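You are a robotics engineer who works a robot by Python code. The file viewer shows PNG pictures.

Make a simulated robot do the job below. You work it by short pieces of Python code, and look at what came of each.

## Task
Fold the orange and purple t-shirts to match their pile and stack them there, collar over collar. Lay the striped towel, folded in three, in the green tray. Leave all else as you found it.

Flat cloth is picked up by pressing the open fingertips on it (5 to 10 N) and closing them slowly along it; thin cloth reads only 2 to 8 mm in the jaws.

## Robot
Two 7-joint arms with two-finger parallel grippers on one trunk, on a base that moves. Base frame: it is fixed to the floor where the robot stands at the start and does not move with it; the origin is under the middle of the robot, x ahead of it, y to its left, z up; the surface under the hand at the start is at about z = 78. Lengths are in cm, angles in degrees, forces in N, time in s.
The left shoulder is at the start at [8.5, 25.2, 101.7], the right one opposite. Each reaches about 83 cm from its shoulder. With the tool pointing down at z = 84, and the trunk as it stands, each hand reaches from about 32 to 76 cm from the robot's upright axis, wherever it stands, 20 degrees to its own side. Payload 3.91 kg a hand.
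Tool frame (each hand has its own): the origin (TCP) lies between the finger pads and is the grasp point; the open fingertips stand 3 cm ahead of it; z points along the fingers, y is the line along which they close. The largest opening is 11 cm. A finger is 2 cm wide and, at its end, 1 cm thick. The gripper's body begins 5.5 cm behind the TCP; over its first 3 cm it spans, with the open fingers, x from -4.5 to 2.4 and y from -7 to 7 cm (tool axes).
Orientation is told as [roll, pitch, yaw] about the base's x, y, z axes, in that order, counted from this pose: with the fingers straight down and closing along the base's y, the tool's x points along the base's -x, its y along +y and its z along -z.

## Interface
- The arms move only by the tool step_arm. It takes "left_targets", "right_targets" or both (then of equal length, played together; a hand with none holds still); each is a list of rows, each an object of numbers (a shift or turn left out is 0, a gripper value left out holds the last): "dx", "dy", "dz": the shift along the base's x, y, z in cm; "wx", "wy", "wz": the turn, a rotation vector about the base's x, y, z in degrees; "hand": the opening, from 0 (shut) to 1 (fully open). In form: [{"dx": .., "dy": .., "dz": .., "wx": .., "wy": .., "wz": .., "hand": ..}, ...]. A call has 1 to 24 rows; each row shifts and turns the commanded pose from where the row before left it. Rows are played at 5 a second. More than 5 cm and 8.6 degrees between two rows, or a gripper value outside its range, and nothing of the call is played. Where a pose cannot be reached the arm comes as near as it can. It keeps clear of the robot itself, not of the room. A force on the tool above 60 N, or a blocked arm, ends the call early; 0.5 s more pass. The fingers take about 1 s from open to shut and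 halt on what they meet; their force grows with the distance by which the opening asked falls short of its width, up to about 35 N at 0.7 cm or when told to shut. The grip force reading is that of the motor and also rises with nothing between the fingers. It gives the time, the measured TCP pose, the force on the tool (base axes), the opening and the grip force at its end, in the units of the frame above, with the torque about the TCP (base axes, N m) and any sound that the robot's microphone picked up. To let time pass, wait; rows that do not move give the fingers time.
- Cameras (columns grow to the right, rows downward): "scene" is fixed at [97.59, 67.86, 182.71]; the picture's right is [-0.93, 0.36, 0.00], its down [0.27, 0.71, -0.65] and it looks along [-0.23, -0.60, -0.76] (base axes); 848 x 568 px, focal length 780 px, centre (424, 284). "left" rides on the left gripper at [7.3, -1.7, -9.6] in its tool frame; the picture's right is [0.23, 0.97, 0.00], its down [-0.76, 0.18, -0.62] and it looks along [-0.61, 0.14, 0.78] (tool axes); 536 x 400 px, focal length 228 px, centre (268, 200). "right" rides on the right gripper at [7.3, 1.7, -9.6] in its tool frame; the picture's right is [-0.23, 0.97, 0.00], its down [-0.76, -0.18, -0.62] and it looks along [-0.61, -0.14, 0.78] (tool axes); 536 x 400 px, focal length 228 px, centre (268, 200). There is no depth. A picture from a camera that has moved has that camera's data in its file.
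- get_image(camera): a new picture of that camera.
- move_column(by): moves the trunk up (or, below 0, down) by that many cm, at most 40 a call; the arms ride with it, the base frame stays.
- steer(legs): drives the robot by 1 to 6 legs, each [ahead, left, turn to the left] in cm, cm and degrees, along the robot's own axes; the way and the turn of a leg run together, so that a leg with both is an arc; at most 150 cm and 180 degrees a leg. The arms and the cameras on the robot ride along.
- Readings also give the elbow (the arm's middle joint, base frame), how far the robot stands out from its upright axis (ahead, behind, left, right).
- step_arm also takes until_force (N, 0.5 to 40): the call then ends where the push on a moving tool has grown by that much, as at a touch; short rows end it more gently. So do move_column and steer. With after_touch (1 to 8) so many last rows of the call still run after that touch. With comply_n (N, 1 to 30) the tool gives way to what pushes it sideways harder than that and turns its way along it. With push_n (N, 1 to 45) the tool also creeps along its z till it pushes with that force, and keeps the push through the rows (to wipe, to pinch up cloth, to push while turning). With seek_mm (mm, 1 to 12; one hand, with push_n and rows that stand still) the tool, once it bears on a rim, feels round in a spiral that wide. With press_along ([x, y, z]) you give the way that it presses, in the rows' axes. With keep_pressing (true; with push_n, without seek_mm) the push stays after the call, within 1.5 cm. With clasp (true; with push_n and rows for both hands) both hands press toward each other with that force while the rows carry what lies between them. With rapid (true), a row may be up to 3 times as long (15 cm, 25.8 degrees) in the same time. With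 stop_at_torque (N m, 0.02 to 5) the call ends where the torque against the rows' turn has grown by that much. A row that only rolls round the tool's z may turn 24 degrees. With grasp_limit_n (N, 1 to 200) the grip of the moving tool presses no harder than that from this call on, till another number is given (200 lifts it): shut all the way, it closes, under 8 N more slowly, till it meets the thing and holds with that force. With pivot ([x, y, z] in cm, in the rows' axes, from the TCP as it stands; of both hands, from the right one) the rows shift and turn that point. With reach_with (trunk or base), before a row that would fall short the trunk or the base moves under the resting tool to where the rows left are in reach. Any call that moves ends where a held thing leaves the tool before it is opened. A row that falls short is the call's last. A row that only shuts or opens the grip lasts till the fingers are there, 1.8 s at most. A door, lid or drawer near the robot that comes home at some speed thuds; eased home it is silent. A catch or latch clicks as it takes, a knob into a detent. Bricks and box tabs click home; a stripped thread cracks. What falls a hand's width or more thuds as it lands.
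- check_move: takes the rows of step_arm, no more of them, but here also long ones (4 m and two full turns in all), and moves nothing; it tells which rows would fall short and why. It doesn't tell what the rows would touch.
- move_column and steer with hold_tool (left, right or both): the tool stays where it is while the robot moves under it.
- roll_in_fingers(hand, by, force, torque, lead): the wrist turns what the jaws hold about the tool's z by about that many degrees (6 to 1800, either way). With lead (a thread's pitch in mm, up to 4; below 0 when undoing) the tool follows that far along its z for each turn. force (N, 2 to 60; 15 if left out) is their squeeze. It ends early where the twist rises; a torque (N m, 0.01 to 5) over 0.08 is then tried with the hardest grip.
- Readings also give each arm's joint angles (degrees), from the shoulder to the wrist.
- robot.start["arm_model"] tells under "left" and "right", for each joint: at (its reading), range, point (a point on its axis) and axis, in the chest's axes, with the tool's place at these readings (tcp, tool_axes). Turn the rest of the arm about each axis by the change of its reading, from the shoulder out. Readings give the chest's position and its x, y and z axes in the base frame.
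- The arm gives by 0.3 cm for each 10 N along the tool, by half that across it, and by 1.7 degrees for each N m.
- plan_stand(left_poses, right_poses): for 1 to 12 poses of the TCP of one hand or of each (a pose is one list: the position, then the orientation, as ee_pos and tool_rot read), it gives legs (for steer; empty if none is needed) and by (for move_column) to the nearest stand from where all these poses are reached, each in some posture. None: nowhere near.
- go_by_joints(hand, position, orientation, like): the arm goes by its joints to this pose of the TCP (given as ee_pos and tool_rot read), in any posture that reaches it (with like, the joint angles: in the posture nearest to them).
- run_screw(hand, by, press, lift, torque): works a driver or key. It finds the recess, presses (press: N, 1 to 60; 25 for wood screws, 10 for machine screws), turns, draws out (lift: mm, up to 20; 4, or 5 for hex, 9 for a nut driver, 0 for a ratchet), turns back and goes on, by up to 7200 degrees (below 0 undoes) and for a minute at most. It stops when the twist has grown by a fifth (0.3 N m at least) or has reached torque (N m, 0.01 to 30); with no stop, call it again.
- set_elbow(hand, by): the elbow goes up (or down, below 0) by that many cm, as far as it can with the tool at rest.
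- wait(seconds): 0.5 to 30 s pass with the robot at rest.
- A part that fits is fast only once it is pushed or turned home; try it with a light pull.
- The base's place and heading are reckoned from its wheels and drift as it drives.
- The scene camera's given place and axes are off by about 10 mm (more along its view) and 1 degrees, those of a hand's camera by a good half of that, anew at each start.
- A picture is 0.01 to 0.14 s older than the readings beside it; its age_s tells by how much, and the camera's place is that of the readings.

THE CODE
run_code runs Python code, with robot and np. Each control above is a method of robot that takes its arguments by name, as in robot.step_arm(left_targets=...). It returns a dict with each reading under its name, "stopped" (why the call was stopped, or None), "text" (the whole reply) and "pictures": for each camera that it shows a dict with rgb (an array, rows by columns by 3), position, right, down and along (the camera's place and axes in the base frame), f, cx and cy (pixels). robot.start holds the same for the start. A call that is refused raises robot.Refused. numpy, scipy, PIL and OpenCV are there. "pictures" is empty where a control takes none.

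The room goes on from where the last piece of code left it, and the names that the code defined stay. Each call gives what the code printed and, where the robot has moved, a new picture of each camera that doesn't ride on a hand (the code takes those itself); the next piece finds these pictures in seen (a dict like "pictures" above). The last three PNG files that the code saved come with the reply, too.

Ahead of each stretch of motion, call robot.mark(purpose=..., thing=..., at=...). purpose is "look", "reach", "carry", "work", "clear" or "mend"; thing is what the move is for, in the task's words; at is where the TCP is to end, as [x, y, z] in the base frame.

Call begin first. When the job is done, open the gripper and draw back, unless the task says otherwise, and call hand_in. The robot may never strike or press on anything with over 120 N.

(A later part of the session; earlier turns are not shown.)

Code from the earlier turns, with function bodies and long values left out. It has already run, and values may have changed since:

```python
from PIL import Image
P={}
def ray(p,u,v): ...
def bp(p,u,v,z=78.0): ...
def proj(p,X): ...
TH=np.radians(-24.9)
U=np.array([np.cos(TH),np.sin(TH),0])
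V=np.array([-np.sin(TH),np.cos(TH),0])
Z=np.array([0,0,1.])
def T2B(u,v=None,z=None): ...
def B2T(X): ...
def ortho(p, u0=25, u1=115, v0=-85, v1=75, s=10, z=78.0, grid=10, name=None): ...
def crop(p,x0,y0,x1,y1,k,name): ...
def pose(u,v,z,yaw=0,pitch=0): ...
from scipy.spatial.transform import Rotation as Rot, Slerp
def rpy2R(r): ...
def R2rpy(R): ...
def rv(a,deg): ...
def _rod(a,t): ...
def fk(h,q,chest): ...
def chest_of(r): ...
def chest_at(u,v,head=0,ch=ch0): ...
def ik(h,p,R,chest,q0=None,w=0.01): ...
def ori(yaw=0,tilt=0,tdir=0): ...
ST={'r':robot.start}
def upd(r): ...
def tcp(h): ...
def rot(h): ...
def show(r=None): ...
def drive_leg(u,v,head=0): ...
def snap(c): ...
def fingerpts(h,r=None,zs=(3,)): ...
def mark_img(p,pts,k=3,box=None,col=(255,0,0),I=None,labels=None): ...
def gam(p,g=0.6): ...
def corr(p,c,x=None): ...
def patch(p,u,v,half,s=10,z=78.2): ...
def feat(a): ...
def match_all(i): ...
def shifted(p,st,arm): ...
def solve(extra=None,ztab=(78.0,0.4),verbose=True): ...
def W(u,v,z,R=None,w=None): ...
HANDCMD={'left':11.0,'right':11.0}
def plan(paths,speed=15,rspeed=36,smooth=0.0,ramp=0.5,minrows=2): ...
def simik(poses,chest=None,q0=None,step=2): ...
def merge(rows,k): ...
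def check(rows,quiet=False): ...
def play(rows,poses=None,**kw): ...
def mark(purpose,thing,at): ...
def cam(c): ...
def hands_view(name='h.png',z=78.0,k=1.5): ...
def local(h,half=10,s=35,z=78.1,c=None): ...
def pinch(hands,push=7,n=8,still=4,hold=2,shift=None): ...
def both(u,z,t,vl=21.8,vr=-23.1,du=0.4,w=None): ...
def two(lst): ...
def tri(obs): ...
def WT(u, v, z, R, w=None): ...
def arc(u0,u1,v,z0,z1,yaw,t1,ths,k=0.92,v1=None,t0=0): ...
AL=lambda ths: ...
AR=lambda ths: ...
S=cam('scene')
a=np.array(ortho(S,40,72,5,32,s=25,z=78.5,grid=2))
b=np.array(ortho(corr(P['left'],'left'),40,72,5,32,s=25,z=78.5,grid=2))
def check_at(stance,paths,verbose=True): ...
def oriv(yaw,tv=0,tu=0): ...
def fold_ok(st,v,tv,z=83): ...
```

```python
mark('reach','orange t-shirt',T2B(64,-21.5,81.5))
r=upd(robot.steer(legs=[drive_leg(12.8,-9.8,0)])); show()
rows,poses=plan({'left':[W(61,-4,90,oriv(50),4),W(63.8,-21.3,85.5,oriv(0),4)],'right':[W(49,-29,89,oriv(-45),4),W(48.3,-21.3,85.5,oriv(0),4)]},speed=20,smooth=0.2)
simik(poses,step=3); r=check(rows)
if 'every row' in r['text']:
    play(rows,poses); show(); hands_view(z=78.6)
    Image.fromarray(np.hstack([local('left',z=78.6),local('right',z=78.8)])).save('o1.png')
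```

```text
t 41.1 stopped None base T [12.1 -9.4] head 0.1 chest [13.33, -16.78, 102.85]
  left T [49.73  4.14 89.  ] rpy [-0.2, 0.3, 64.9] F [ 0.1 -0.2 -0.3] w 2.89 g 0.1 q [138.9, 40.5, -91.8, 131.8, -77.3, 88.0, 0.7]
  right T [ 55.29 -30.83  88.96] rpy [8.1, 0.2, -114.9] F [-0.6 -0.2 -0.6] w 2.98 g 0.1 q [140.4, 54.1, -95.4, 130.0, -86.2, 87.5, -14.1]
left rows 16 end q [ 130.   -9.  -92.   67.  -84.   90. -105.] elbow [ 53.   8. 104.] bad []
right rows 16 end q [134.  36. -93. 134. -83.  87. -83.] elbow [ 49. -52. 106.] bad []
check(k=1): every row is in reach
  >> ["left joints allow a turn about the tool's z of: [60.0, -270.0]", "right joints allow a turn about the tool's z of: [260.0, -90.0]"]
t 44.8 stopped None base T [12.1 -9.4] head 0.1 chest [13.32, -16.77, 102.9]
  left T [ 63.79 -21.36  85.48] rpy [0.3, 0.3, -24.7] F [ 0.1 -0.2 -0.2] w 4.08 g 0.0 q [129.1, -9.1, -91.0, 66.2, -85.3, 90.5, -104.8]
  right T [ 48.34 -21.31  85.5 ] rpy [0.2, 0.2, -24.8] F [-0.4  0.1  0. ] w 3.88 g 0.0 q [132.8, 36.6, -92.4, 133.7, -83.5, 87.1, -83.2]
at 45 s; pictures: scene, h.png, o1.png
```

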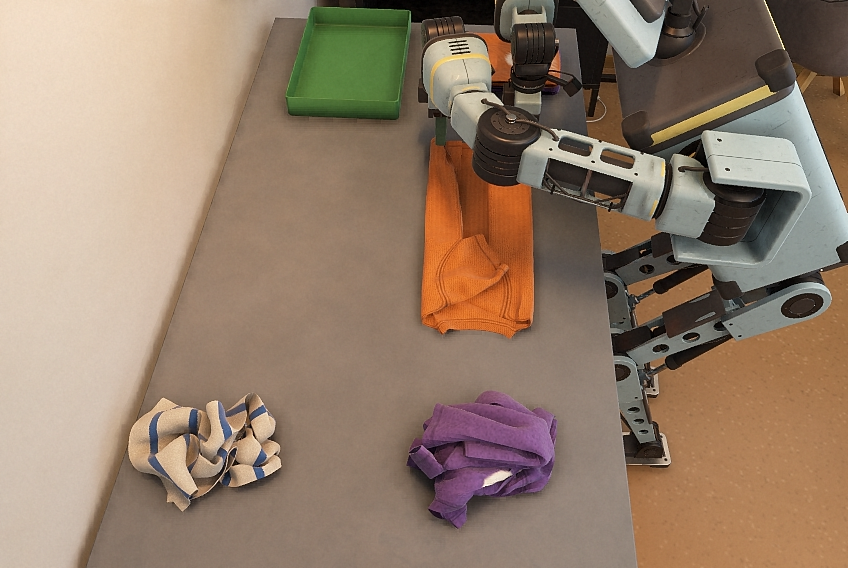

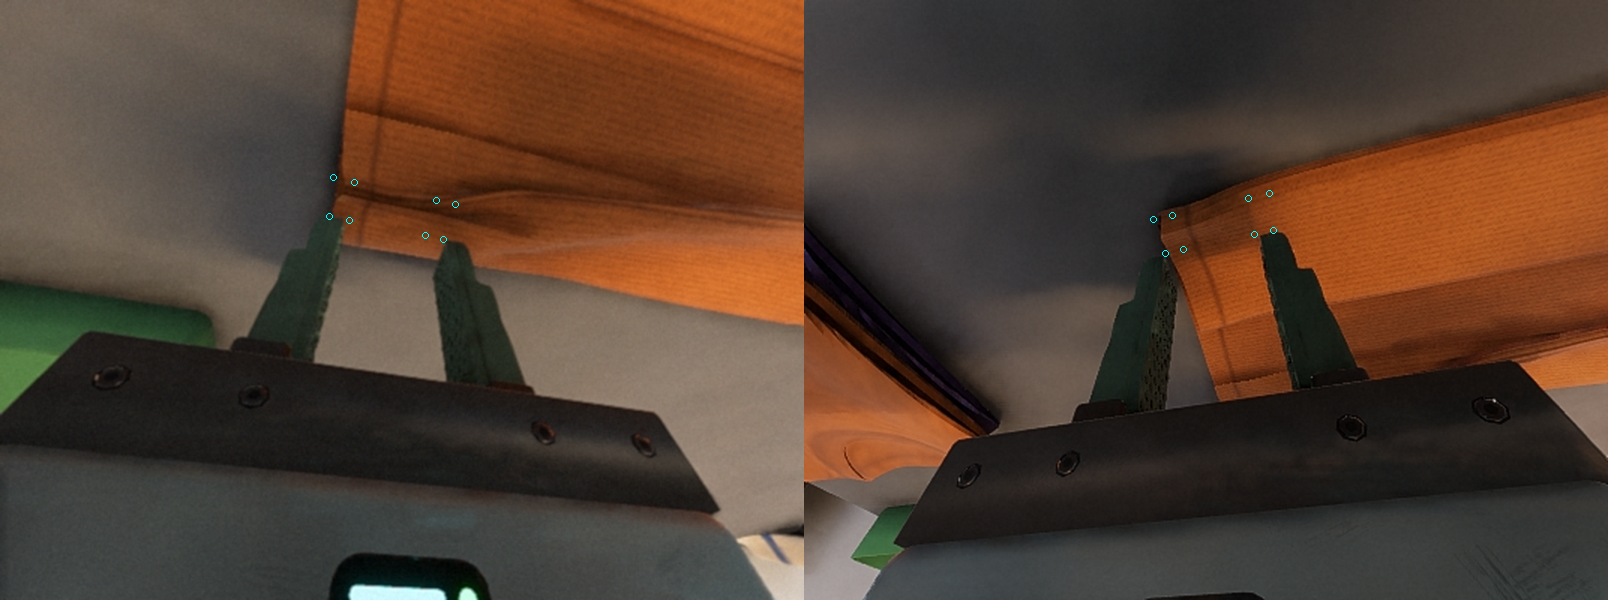

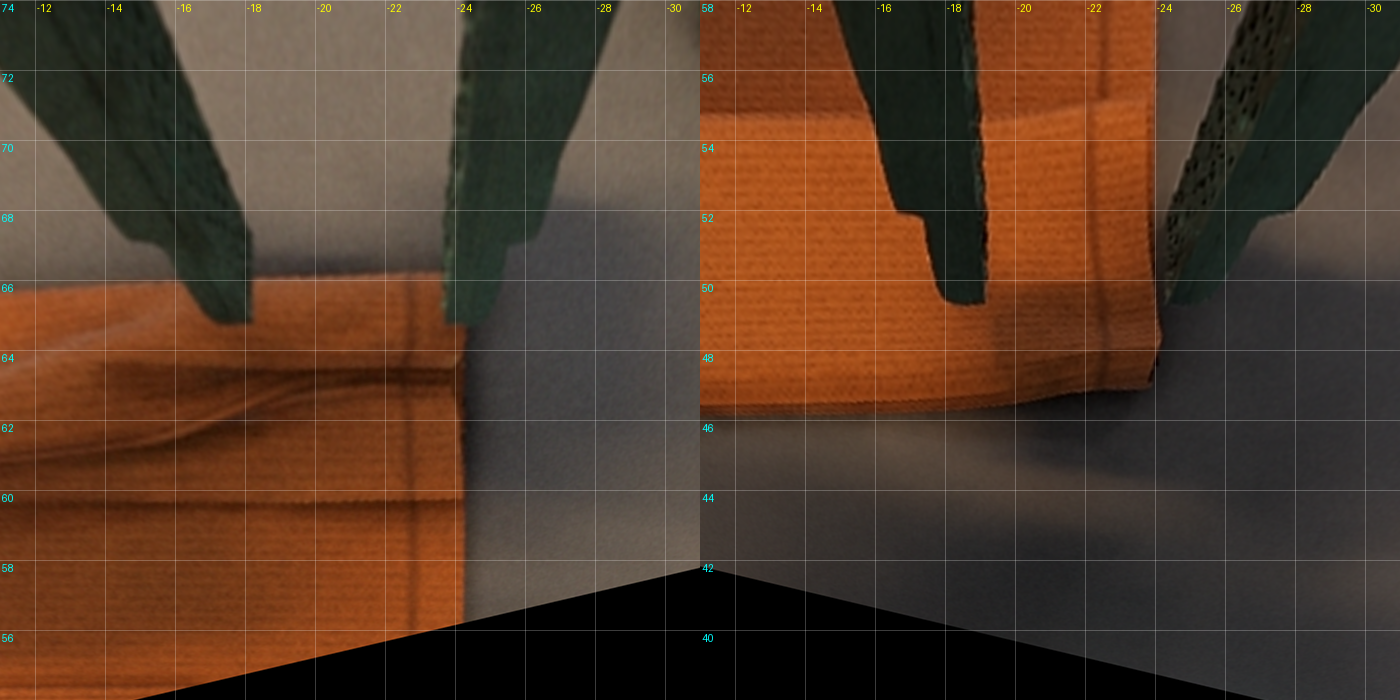

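```python
def pinch(hands,push=7,n=6,still=3,hold=2,shift=None,wend=1.3):
    rows={}
    for h in hands:
        w0=HANDCMD[h]; s=np.zeros(3) if shift is None or h not in shift else np.array(shift[h],float)
        ws=list(np.linspace(w0,wend,n)[1:])+[0.0]; fr=np.diff(np.r_[w0,ws[:-1],0.4])/(0.4-w0)
        rows[h]=[dict(hand=w0/11)]*still+[dict(dx=float(s[0]*f),dy=float(s[1]*f),dz=float(s[2]*f),hand=float(w/11)) for w,f in zip(ws,fr)]+[dict(hand=0.0)]*hold
    return play(rows,push_n=push)
_old=play
def play(rows,poses=None,**kw):
    N=len(next(iter(rows.values()))); nc=int(np.ceil(N/24)); cuts=np.linspace(0,N,nc+1).round().astype(int)
    for a,b in zip(cuts[:-1],cuts[1:]):
        r=upd(robot.step_arm(**{h+'_targets':v[a:b] for h,v in rows.items()},**kw))
        for h in rows:
            if 'hand' in rows[h][b-1]: HANDCMD[h]=rows[h][b-1]['hand']*11
        extra=[l for l in r['text'].split('\n') if not l.startswith(('t:','left_','right_','trunk travel','robot x','stands out','chest ','left joints allow','right joints allow'))]
        if extra: print('  >>',extra)
        if r['stopped']: break
    if poses:
        for h in poses:
            e=np.linalg.norm(poses[h][0][-1]-tcp(h)); er=np.degrees((poses[h][1][-1]*Rot.from_matrix(rot(h)).inv()).magnitude())
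            if e>.5 or er>1.5: print('  !! off',h,round(e,2),round(er,1))
    return r
rows,poses=plan({'left':[WT(64.2,-22.6,78.9,oriv(0,5),4.4)],'right':[WT(48.7,-22.3,79.1,oriv(0,5),4.4)]},speed=8,ramp=0.3)
play(rows,poses); show()
r=pinch(['left','right'],n=7,push=8,shift={'left':1.8*V,'right':1.8*V}); show()
hands_view(z=78.4)
```

```text
t 47.3 stopped None base T [12.1 -9.4] head 0.1 chest [13.32, -16.77, 102.9]
  left T [ 64.27 -22.81  81.92] rpy [4.7, -0.1, -25.0] F [-0.1  0.  -0.1] w 4.38 g 0.1 q [118.7, -15.6, -82.3, 57.2, -101.6, 99.1, -108.4]
  right T [ 48.66 -22.58  82.11] rpy [4.7, -0.2, -24.8] F [-0.5  0.1  0.2] w 4.48 g 0.1 q [128.4, 42.3, -95.3, 135.8, -90.7, 81.4, -86.5]
t 49.9 stopped None base T [12.1 -9.5] head 0.1 chest [13.25, -16.78, 102.9]
  left T [ 64.23 -21.11  81.51] rpy [4.7, -0.3, -25.3] F [-0.2 -2.4  8.2] w 0.6 g 11.8 q [118.1, -11.9, -82.6, 62.3, -101.6, 99.1, -107.3]
  right T [ 48.67 -20.75  81.65] rpy [4.7, -0.2, -24.8] F [-0.3 -2.2  7.4] w 0.67 g 14.0 q [127.4, 38.4, -95.2, 134.2, -91.7, 81.4, -84.2]
at 50 s; pictures: scene, h.png
```

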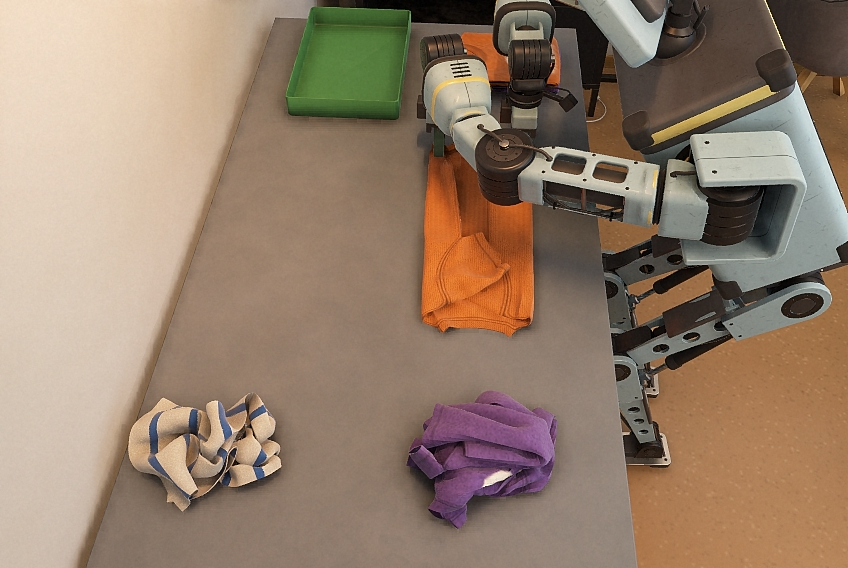

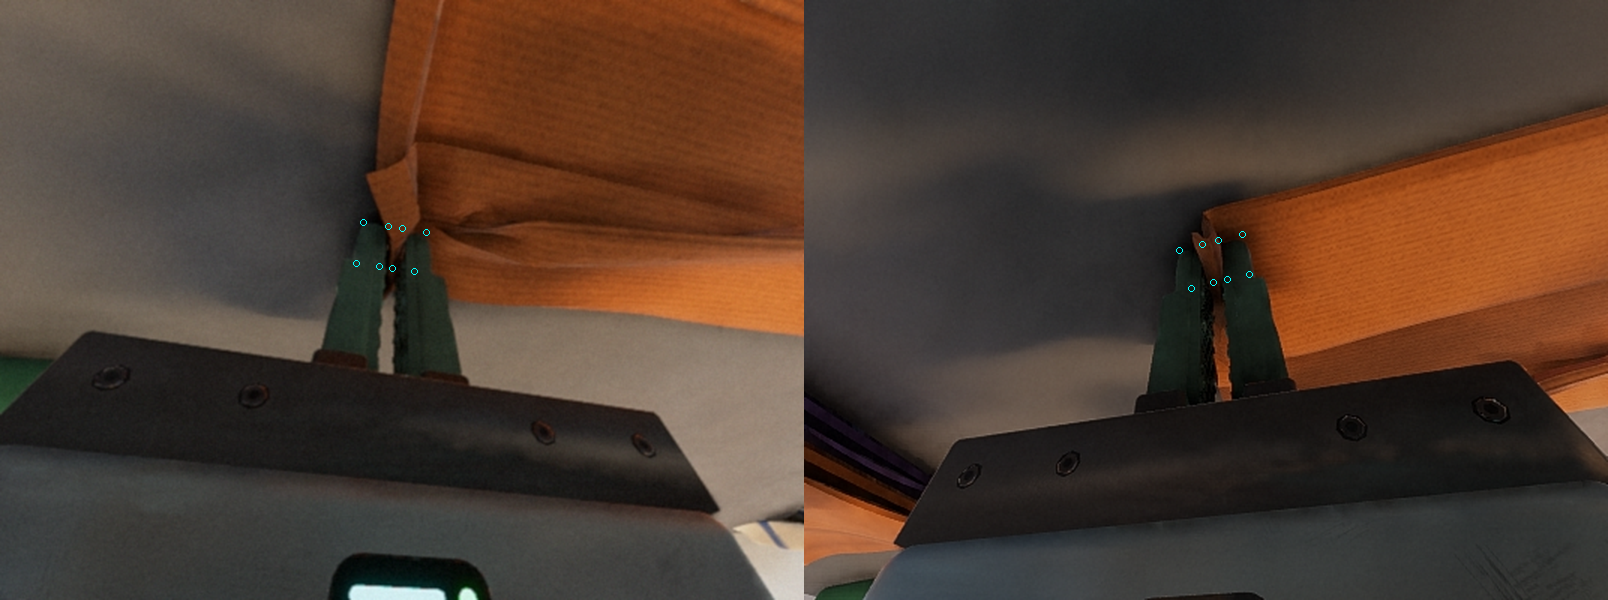

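```python
mark('work','orange t-shirt',T2B(64.2,20.5,82.8))
rows,poses=plan({'left':[WT(64.2,-18.5,84,oriv(0,0)),WT(64.2,-10,91.5,oriv(0,-15))],'right':[WT(48.6,-18.2,84.2,oriv(0,0)),WT(48.6,-9.7,91.7,oriv(0,-15))]},speed=14,smooth=0.15)
simik(poses,step=3); r=check(rows)
if 'every row' in r['text']:
    play(rows,poses); show()
    r=upd(robot.steer(legs=[[0,23,0]])); print(r['stopped']); show(); hands_view(z=78.6)
    S=cam('scene'); crop(S,300,80,600,380,3,'c1.png')
```

```text
left rows 9 end q [ 120.   15.  -64.   91.  -90.  100. -105.] elbow [ 53.  22. 100.] bad []
right rows 9 end q [144.   5. -88. 107. -67. 102. -78.] elbow [ 52. -35. 113.] bad []
check(k=1): every row is in reach
t 52.3 stopped None base T [12.1 -9.4] head 0.1 chest [13.35, -16.78, 102.91]
  left T [64.23 -9.11 94.07] rpy [-14.9, 0.1, -24.8] F [ 0.1 -0.3  0. ] w 0.44 g 35.2 q [120.2, 15.8, -65.3, 91.5, -89.9, 99.1, -104.9]
  right T [48.53 -8.86 94.28] rpy [-14.9, 0.0, -25.0] F [-0.3 -0.3 -0.8] w 0.64 g 13.6 q [143.5, 5.0, -87.6, 107.3, -67.7, 102.7, -77.1]
None
t 54.9 stopped None base T [12.6 13.3] head -0.2 chest [22.94, 3.84, 102.94]
  left T [64.27 13.5  94.04] rpy [-14.8, 0.1, -25.0] F [ 0.2 -0.2 -0.3] w 0.44 g 35.0 q [120.2, 15.7, -65.4, 91.5, -89.9, 99.1, -104.9]
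  right T [48.62 13.76 94.27] rpy [-14.8, 0.0, -25.2] F [-0.  -0.1 -0.1] w 0.64 g 14.0 q [143.5, 5.0, -87.7, 107.3, -67.7, 102.6, -77.1]
at 55 s; pictures: scene, h.png, c1.png
```

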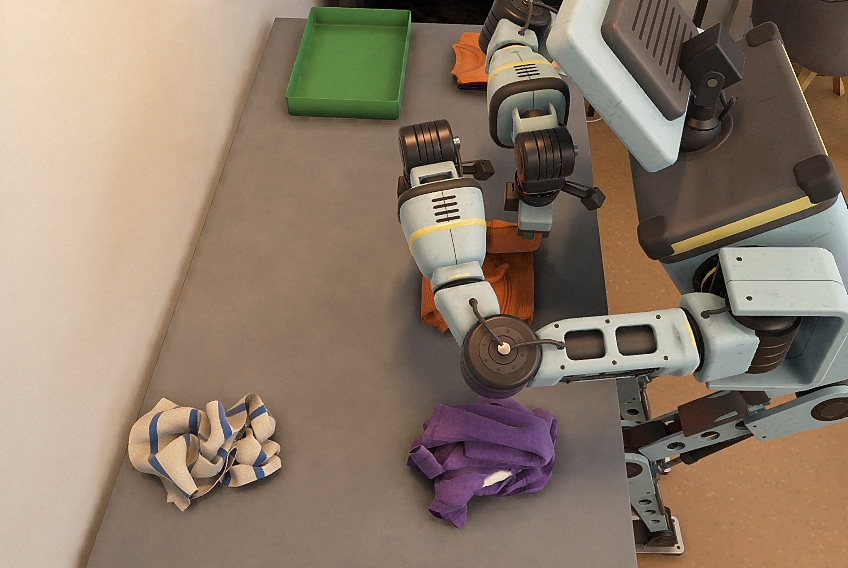

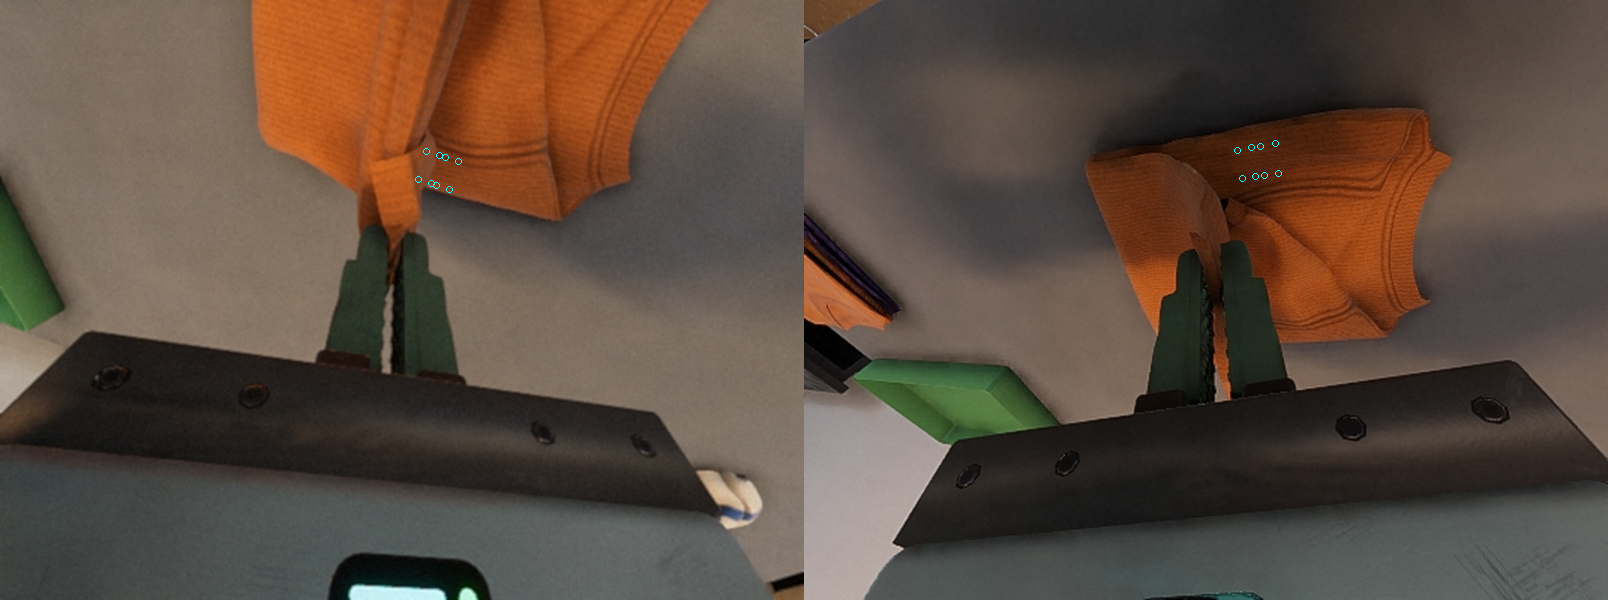

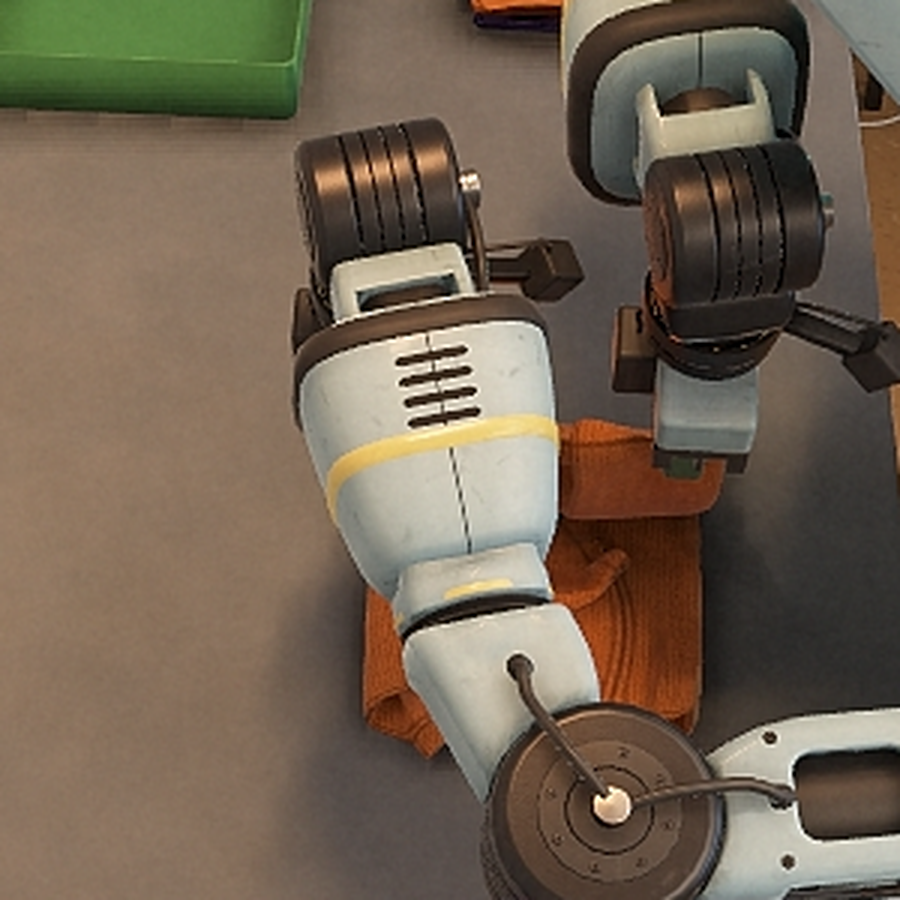

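```python
a=np.array(ortho(corr(P['left'],'left'),40,72,-4,30,s=22,z=78.6,grid=2)); b=np.array(ortho(corr(P['right'],'right'),40,72,-4,30,s=22,z=78.8,grid=2))
Image.fromarray(np.hstack([a,b])).save('o0.png')
```

```text
at 55 s; pictures: o0.png
```

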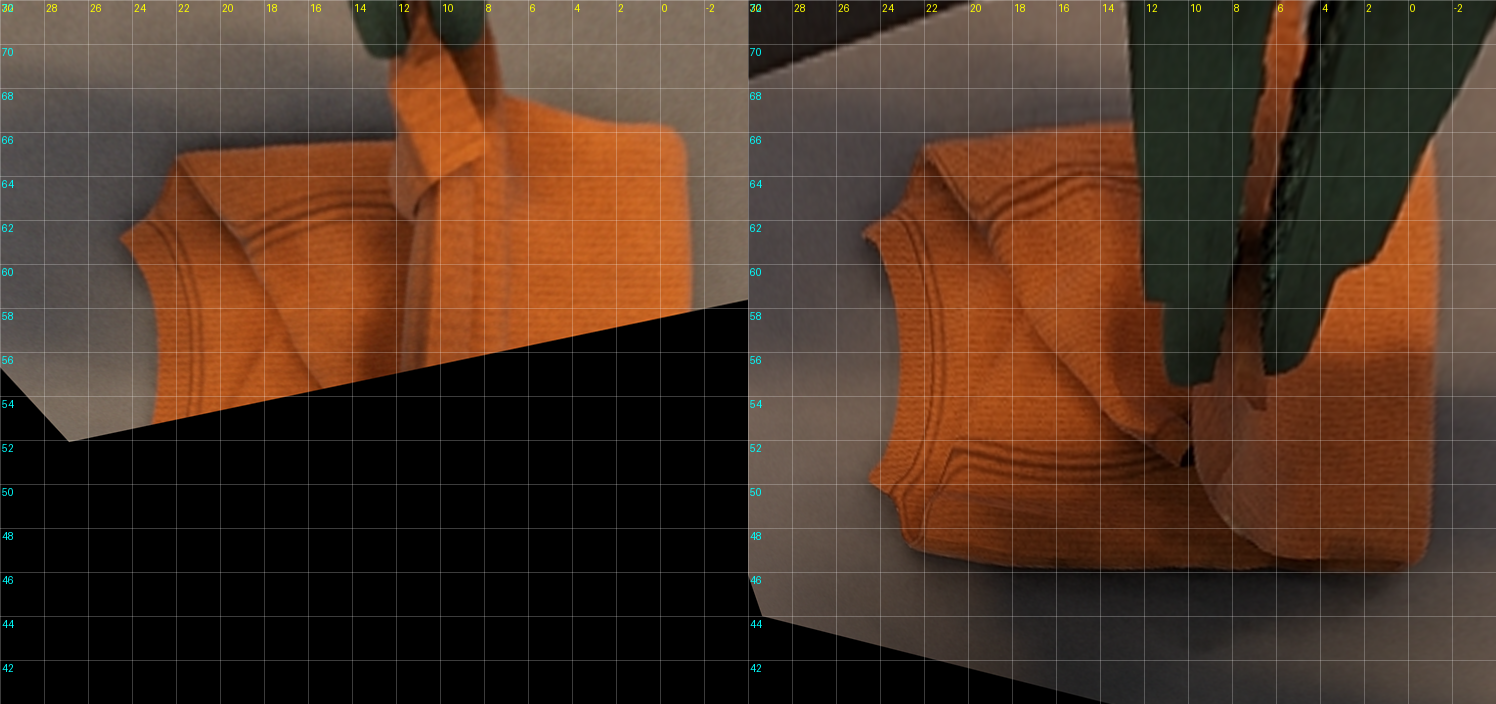

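```python
rows,poses=plan({'left':[WT(64.0,17,86,oriv(0,-24)),WT(63.8,19.0,80.4,oriv(0,-27))],'right':[WT(48.4,17.2,86.2,oriv(0,-24)),WT(48.2,19.2,80.5,oriv(0,-27))]},speed=10,smooth=0.15)
simik(poses,step=3); r=check(rows)
if 'every row' in r['text']:
    play(rows,poses); show(); hands_view(z=78.6)
    a=np.array(ortho(corr(P['left'],'left'),40,72,-4,30,s=22,z=79,grid=2)); b=np.array(ortho(corr(P['right'],'right'),40,72,-4,30,s=22,z=79,grid=2))
    Image.fromarray(np.hstack([a,b])).save('o0.png')
```

```text
left rows 10 end q [ 102.   33.  -63.  104.  -94.   83. -115.] elbow [48. 54. 92.] bad []
right rows 10 end q [ 135.  -15. -101.   90.  -74.  103.  -78.] elbow [ 52.  -1. 107.] bad []
check(k=1): every row is in reach
t 57.8 stopped None base T [12.6 13.3] head -0.2 chest [22.97, 3.93, 102.86]
  left T [63.78 20.44 83.07] rpy [-26.9, 0.0, -25.0] F [ 0.3 -0.2  0.3] w 0.44 g 34.6 q [101.8, 33.2, -63.0, 104.5, -94.4, 83.1, -114.7]
  right T [48.13 20.65 83.14] rpy [-26.8, 0.1, -24.9] F [-0.1 -0.3  0. ] w 0.63 g 13.5 q [124.5, -13.5, -92.5, 90.2, -83.6, 113.6, -75.1]
at 58 s; pictures: scene, h.png, o0.png
```

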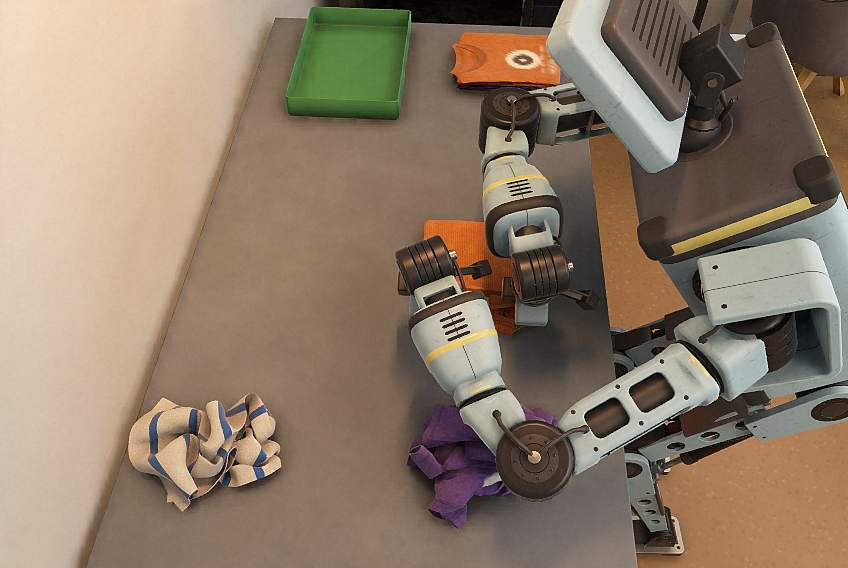

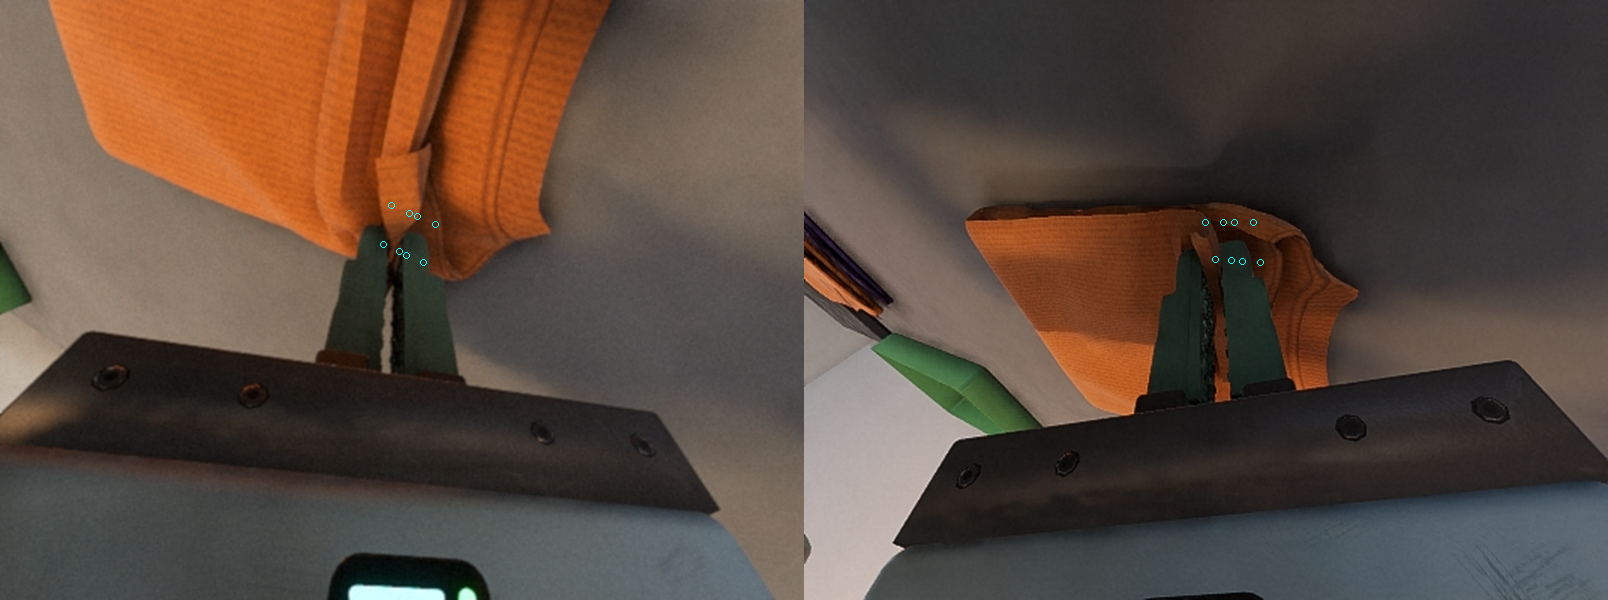

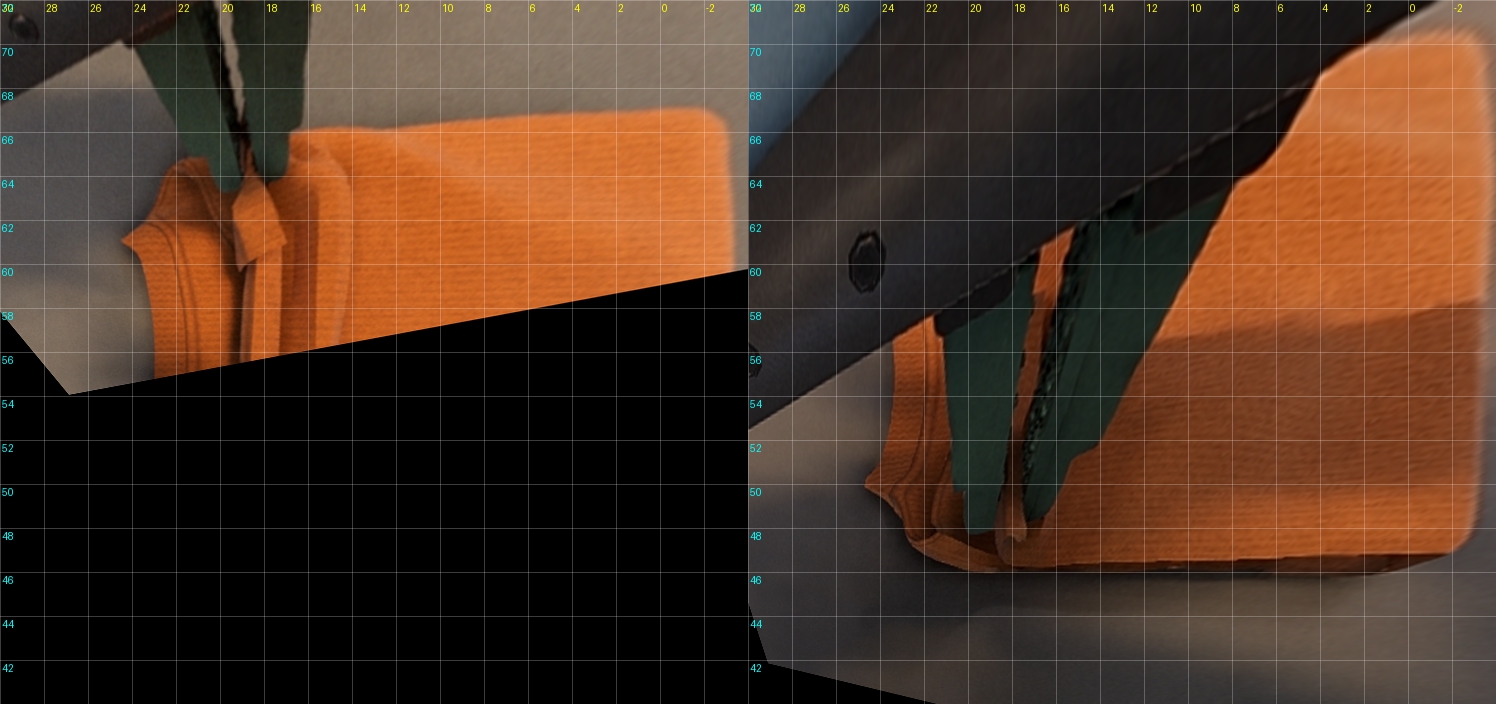

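```python
mark('clear','orange t-shirt',T2B(64,20,90))
rows,poses=plan({'left':[WT(63.8,19.0,81,oriv(0,-27),3),WT(63.8,22,82,oriv(0,-12),3),WT(63.8,20,87,oriv(0,0),4)],'right':[WT(48.2,19.2,81.1,oriv(0,-27),3),WT(48.2,22.2,82.1,oriv(0,-12),3),WT(48.2,20,87,oriv(0,0),4)]},speed=9,ramp=.3)
simik(poses,step=3); r=check(rows)
if 'every row' in r['text']:
    play(rows,poses); show(); hands_view(z=78.6)
    a=np.array(ortho(corr(P['left'],'left'),40,72,-4,30,s=22,z=79.5,grid=2)); b=np.array(ortho(corr(P['right'],'right'),40,72,-4,30,s=22,z=79.5,grid=2))
    Image.fromarray(np.hstack([a,b])).save('o0.png')
```

```text
left rows 9 end q [ 120.   20.  -71.   96.  -93.  108. -106.] elbow [ 53.  47. 100.] bad []
right rows 9 end q [125.   1. -78. 108. -86. 101. -73.] elbow [ 54. -10. 103.] bad []
check(k=1): every row is in reach
t 60.1 stopped None base T [12.6 13.3] head -0.2 chest [22.99, 3.92, 102.9]
  left T [63.83 20.01 90.01] rpy [-0.2, -0.1, -24.8] F [ 0.1  0.  -0.4] w 3.94 g 0.1 q [126.1, 22.3, -79.3, 96.2, -87.6, 100.7, -105.6]
  right T [48.25 20.03 90.01] rpy [-0.1, 0.0, -24.8] F [-0.7  0.3 -0.8] w 3.92 g 0.0 q [131.4, 2.0, -83.0, 107.4, -81.5, 95.0, -73.9]
at 60 s; pictures: scene, h.png, o0.png
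```

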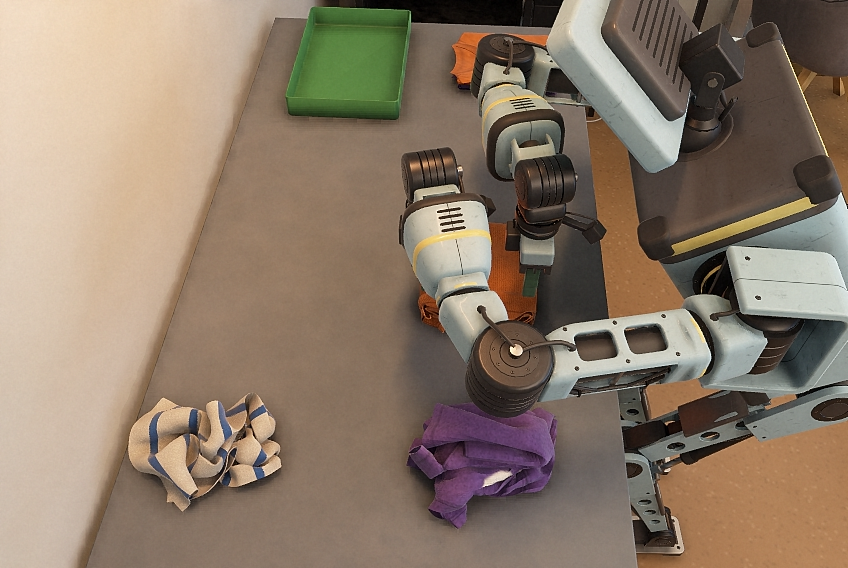

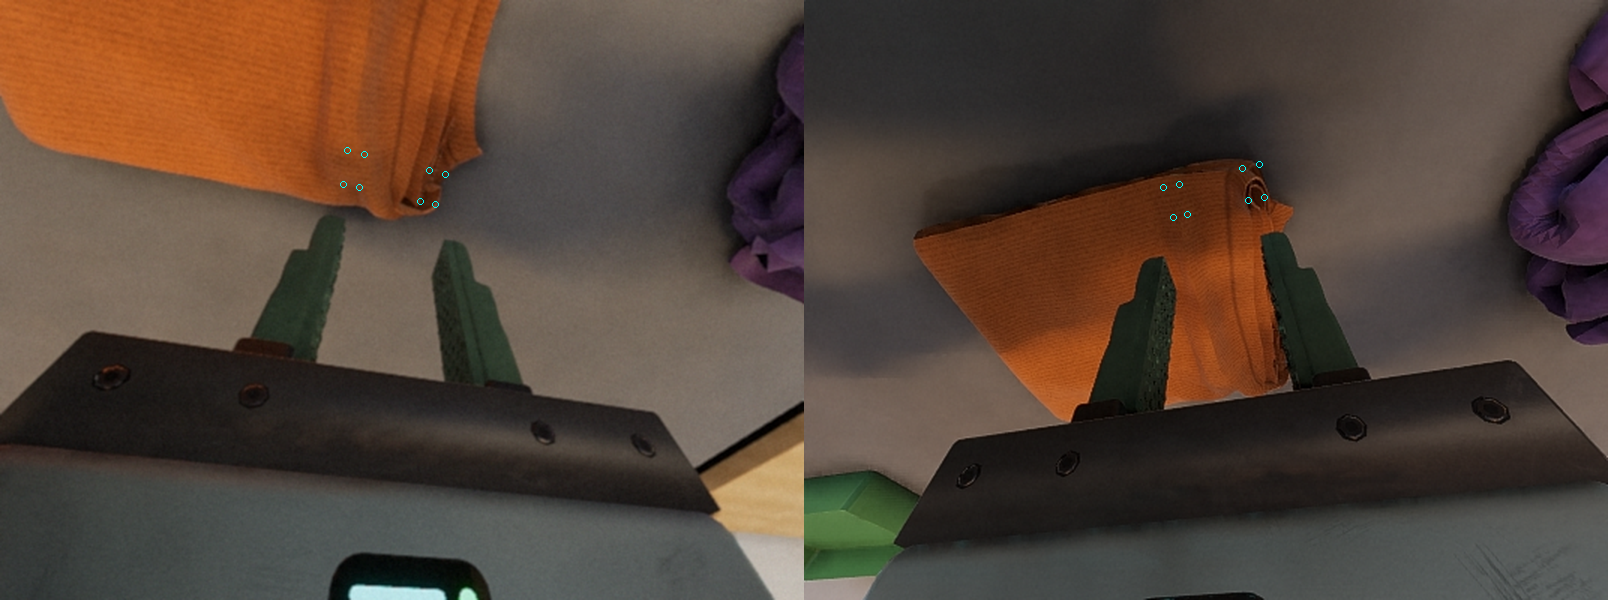

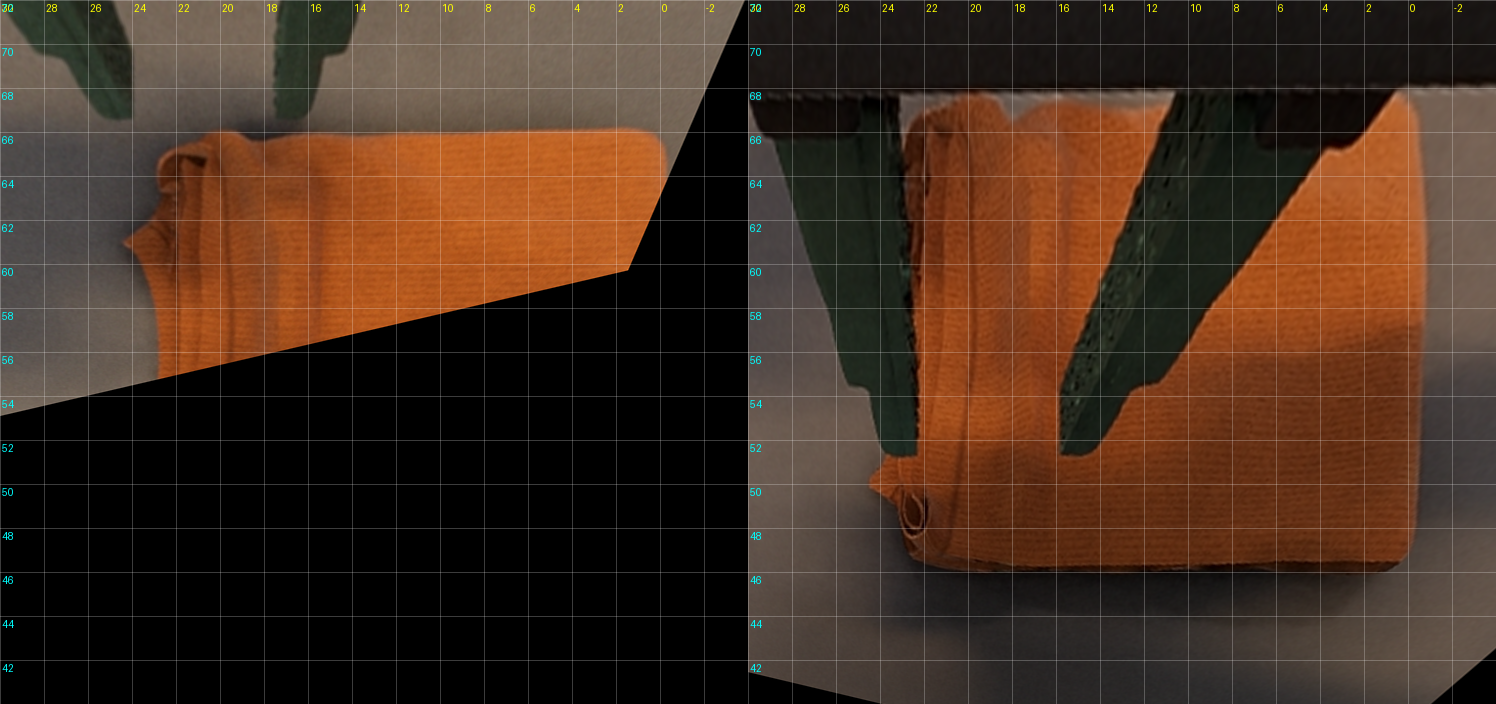

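```python
rows,poses=plan({'left':[WT(64.2,1.0,83.5,oriv(0,5),3.8)],'right':[WT(48.0,1.0,83.5,oriv(0,5),3.8)]},speed=16)
simik(poses,step=3); r=check(rows)
for st in((0,-52,0),(2,-52,0),(2,-58,10),(3,-64,20)):
  for t in(15,30):
    check_at(st,{'left':[W(55,-44,100,ori(45)),WT(66,-44,105,ori(90,35,0)),WT(41,-44,82.5,ori(90,t,0))],'right':[W(45,-60,100,ori(45)),WT(66,-60,105,ori(90,35,0)),WT(41,-60,82.5,ori(90,t,0))]})
if 'every row' in r['text']:
    mark('reach','orange t-shirt',T2B(64.2,1,82))
    play(rows,poses); show(); hands_view(z=78.6)
    Image.fromarray(np.hstack([local('left',z=79.2),local('right',z=79.4)])).save('o1.png')
```

```text
left rows 9 end q [ 127.  -14.  -85.   59.  -92.   99. -107.] elbow [ 52.  28. 103.] bad []
right rows 9 end q [124.  41. -82. 136. -85.  91. -85.] elbow [ 48. -32. 102.] bad []
check(k=1): every row is in reach
(0, -52, 0) right hand would fall short: row 2, 3 (row 2: joint 7 at its end (1 is at the shoulder); short by 11.6 cm and 31.0 degrees; another posture of the arm reaches the last pose; with reach_with the robot looks for a place from which the rows are in reach)
(0, -52, 0) right hand would fall short: row 2, 3 (row 2: joint 7 at its end (1 is at the shoulder); short by 11.6 cm and 31.0 degrees; another posture of the arm reaches the last pose; with reach_with the robot looks for a place from which the rows are in reach)
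(2, -52, 0) right hand would fall short: row 2, 3 (row 2: joint 7 at its end (1 is at the shoulder); short by 10.5 cm and 28.0 degrees; another posture of the arm reaches the last pose; with reach_with the robot looks for a place from which the rows are in reach)
(2, -52, 0) right hand would fall short: row 2, 3 (row 2: joint 7 at its end (1 is at the shoulder); short by 10.5 cm and 28.0 degrees; another posture of the arm reaches the last pose; with reach_with the robot looks for a place from which the rows are in reach)
(2, -58, 10) right hand would fall short: row 2, 3 (row 2: joint 7 at its end (1 is at the shoulder); short by 7.6 cm and 21.0 degrees; another posture of the arm reaches the last pose; with reach_with the robot looks for a place from which the rows are in reach)
(2, -58, 10) right hand would fall short: row 2, 3 (row 2: joint 7 at its end (1 is at the shoulder); short by 7.6 cm and 21.0 degrees; another posture of the arm reaches the last pose; with reach_with the robot looks for a place from which the rows are in reach)
(3, -64, 20) right hand would fall short: row 2, 3 (row 2: joint 7 at its end (1 is at the shoulder); short by 4.8 cm and 13.0 degrees; another posture of the arm reaches the last pose; with reach_with the robot looks for a place from which the rows are in reach)
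(3, -64, 20) right hand would fall short: row 2, 3 (row 2: joint 7 at its end (1 is at the shoulder); short by 4.8 cm and 13.0 degrees; another posture of the arm reaches the last pose; with reach_with the robot looks for a place from which the rows are in reach)
t 62.7 stopped None base T [12.6 13.3] head -0.2 chest [22.98, 3.95, 103.03]
  left T [64.21  0.71 86.49] rpy [4.8, 0.0, -24.7] F [-0.1  0.  -0.5] w 3.94 g 0.0 q [124.7, -14.1, -82.7, 59.0, -95.3, 100.9, -107.1]
  right T [47.99  0.68 86.5 ] rpy [5.0, -0.2, -25.1] F [-0.8  0.2 -0.4] w 3.92 g 0.0 q [124.2, 41.3, -81.8, 136.4, -85.2, 90.7, -84.5]
at 63 s; pictures: scene, h.png, o1.png
```

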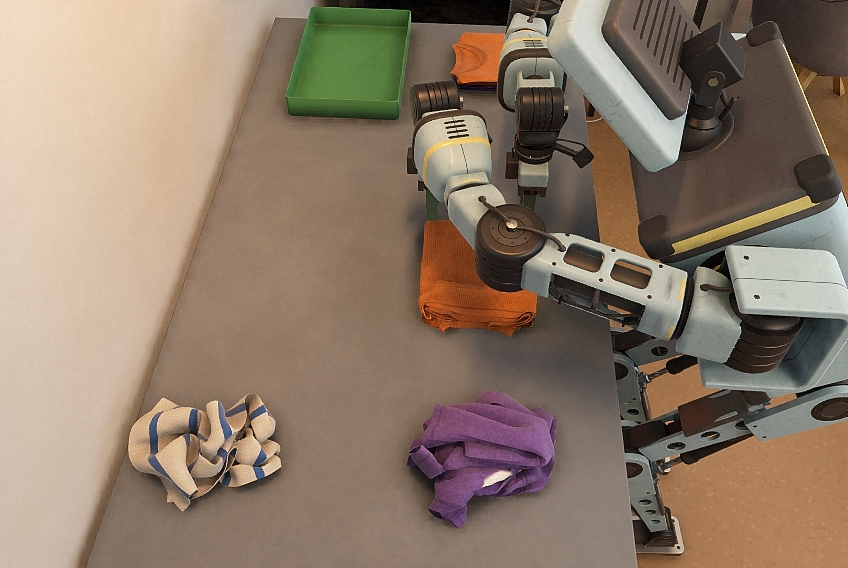

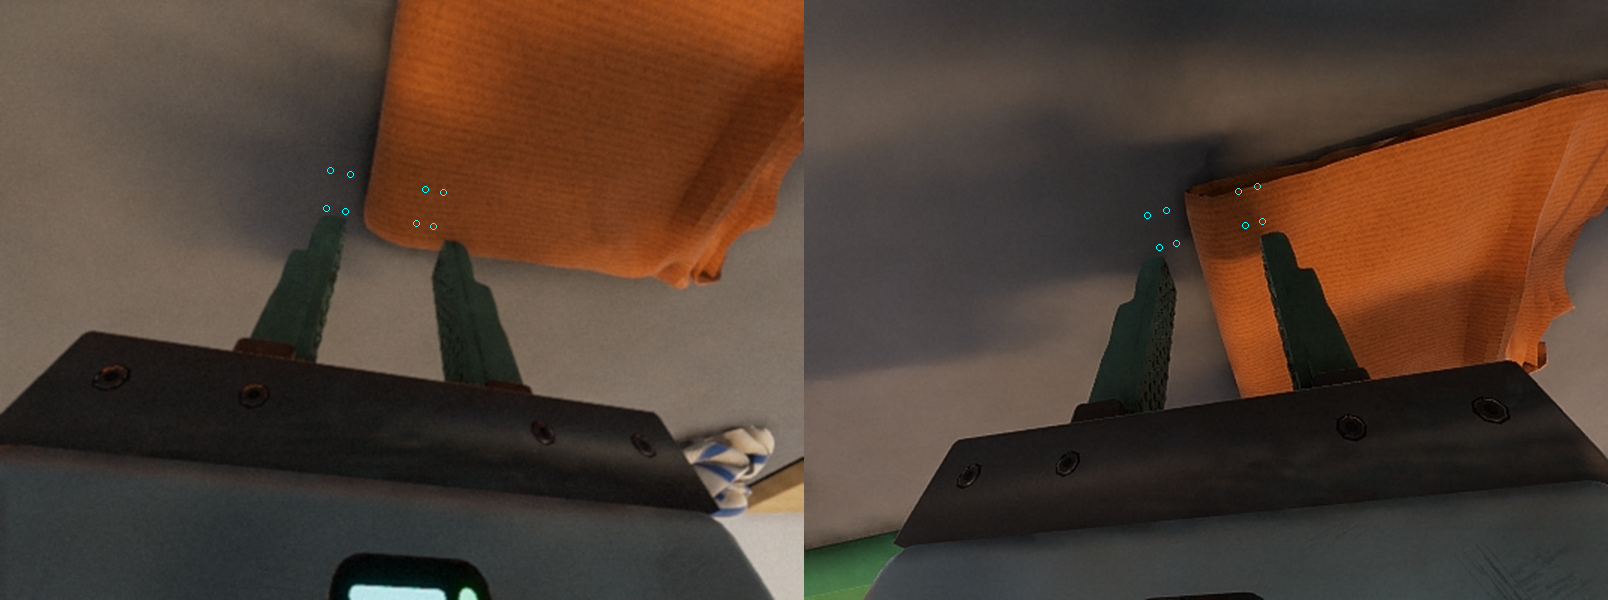

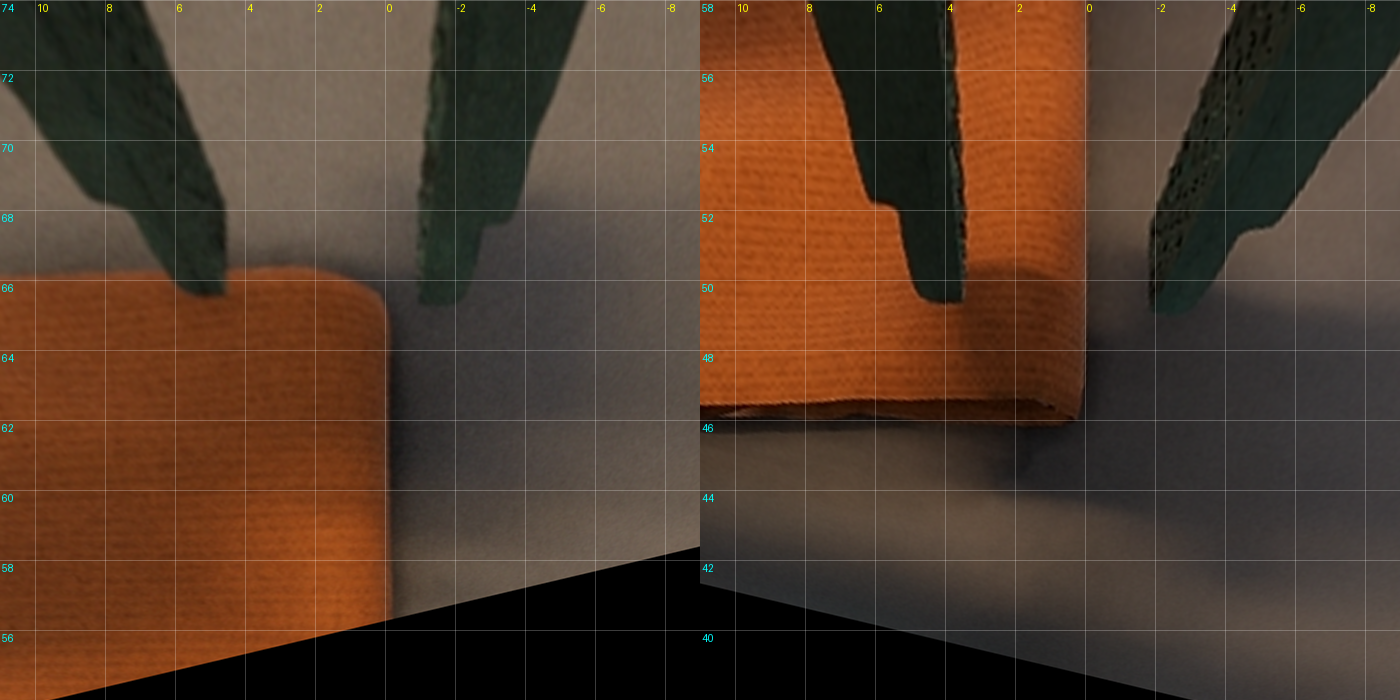

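```python
for st in((2,-52,0),(3,-60,15),(5,-66,25)):
  for nm,(u,z,t) in dict(top=(64,107,20),mid=(52,94,20),end=(41,82.5,20),end0=(41,82.5,5)).items():
    ok=[y for y in range(90,20,-10) if check_at(st,{'left':[W(55,-44,100,ori(45)),WT(u,-44,z,ori(90,t,0))],'right':[W(45,-60,100,ori(20)),WT(u,-60,z,ori(y,t,0))]},False)]
    print(st,nm,ok[:1])
```

```text
(2, -52, 0) top [40]
(2, -52, 0) mid [70]
(2, -52, 0) end [90]
(2, -52, 0) end0 [90]
(3, -60, 15) top [60]
(3, -60, 15) mid [90]
(3, -60, 15) end [90]
(3, -60, 15) end0 [90]
(5, -66, 25) top [70]
(5, -66, 25) mid [90]
(5, -66, 25) end [90]
(5, -66, 25) end0 [90]
at 63 s; pictures: scene
```

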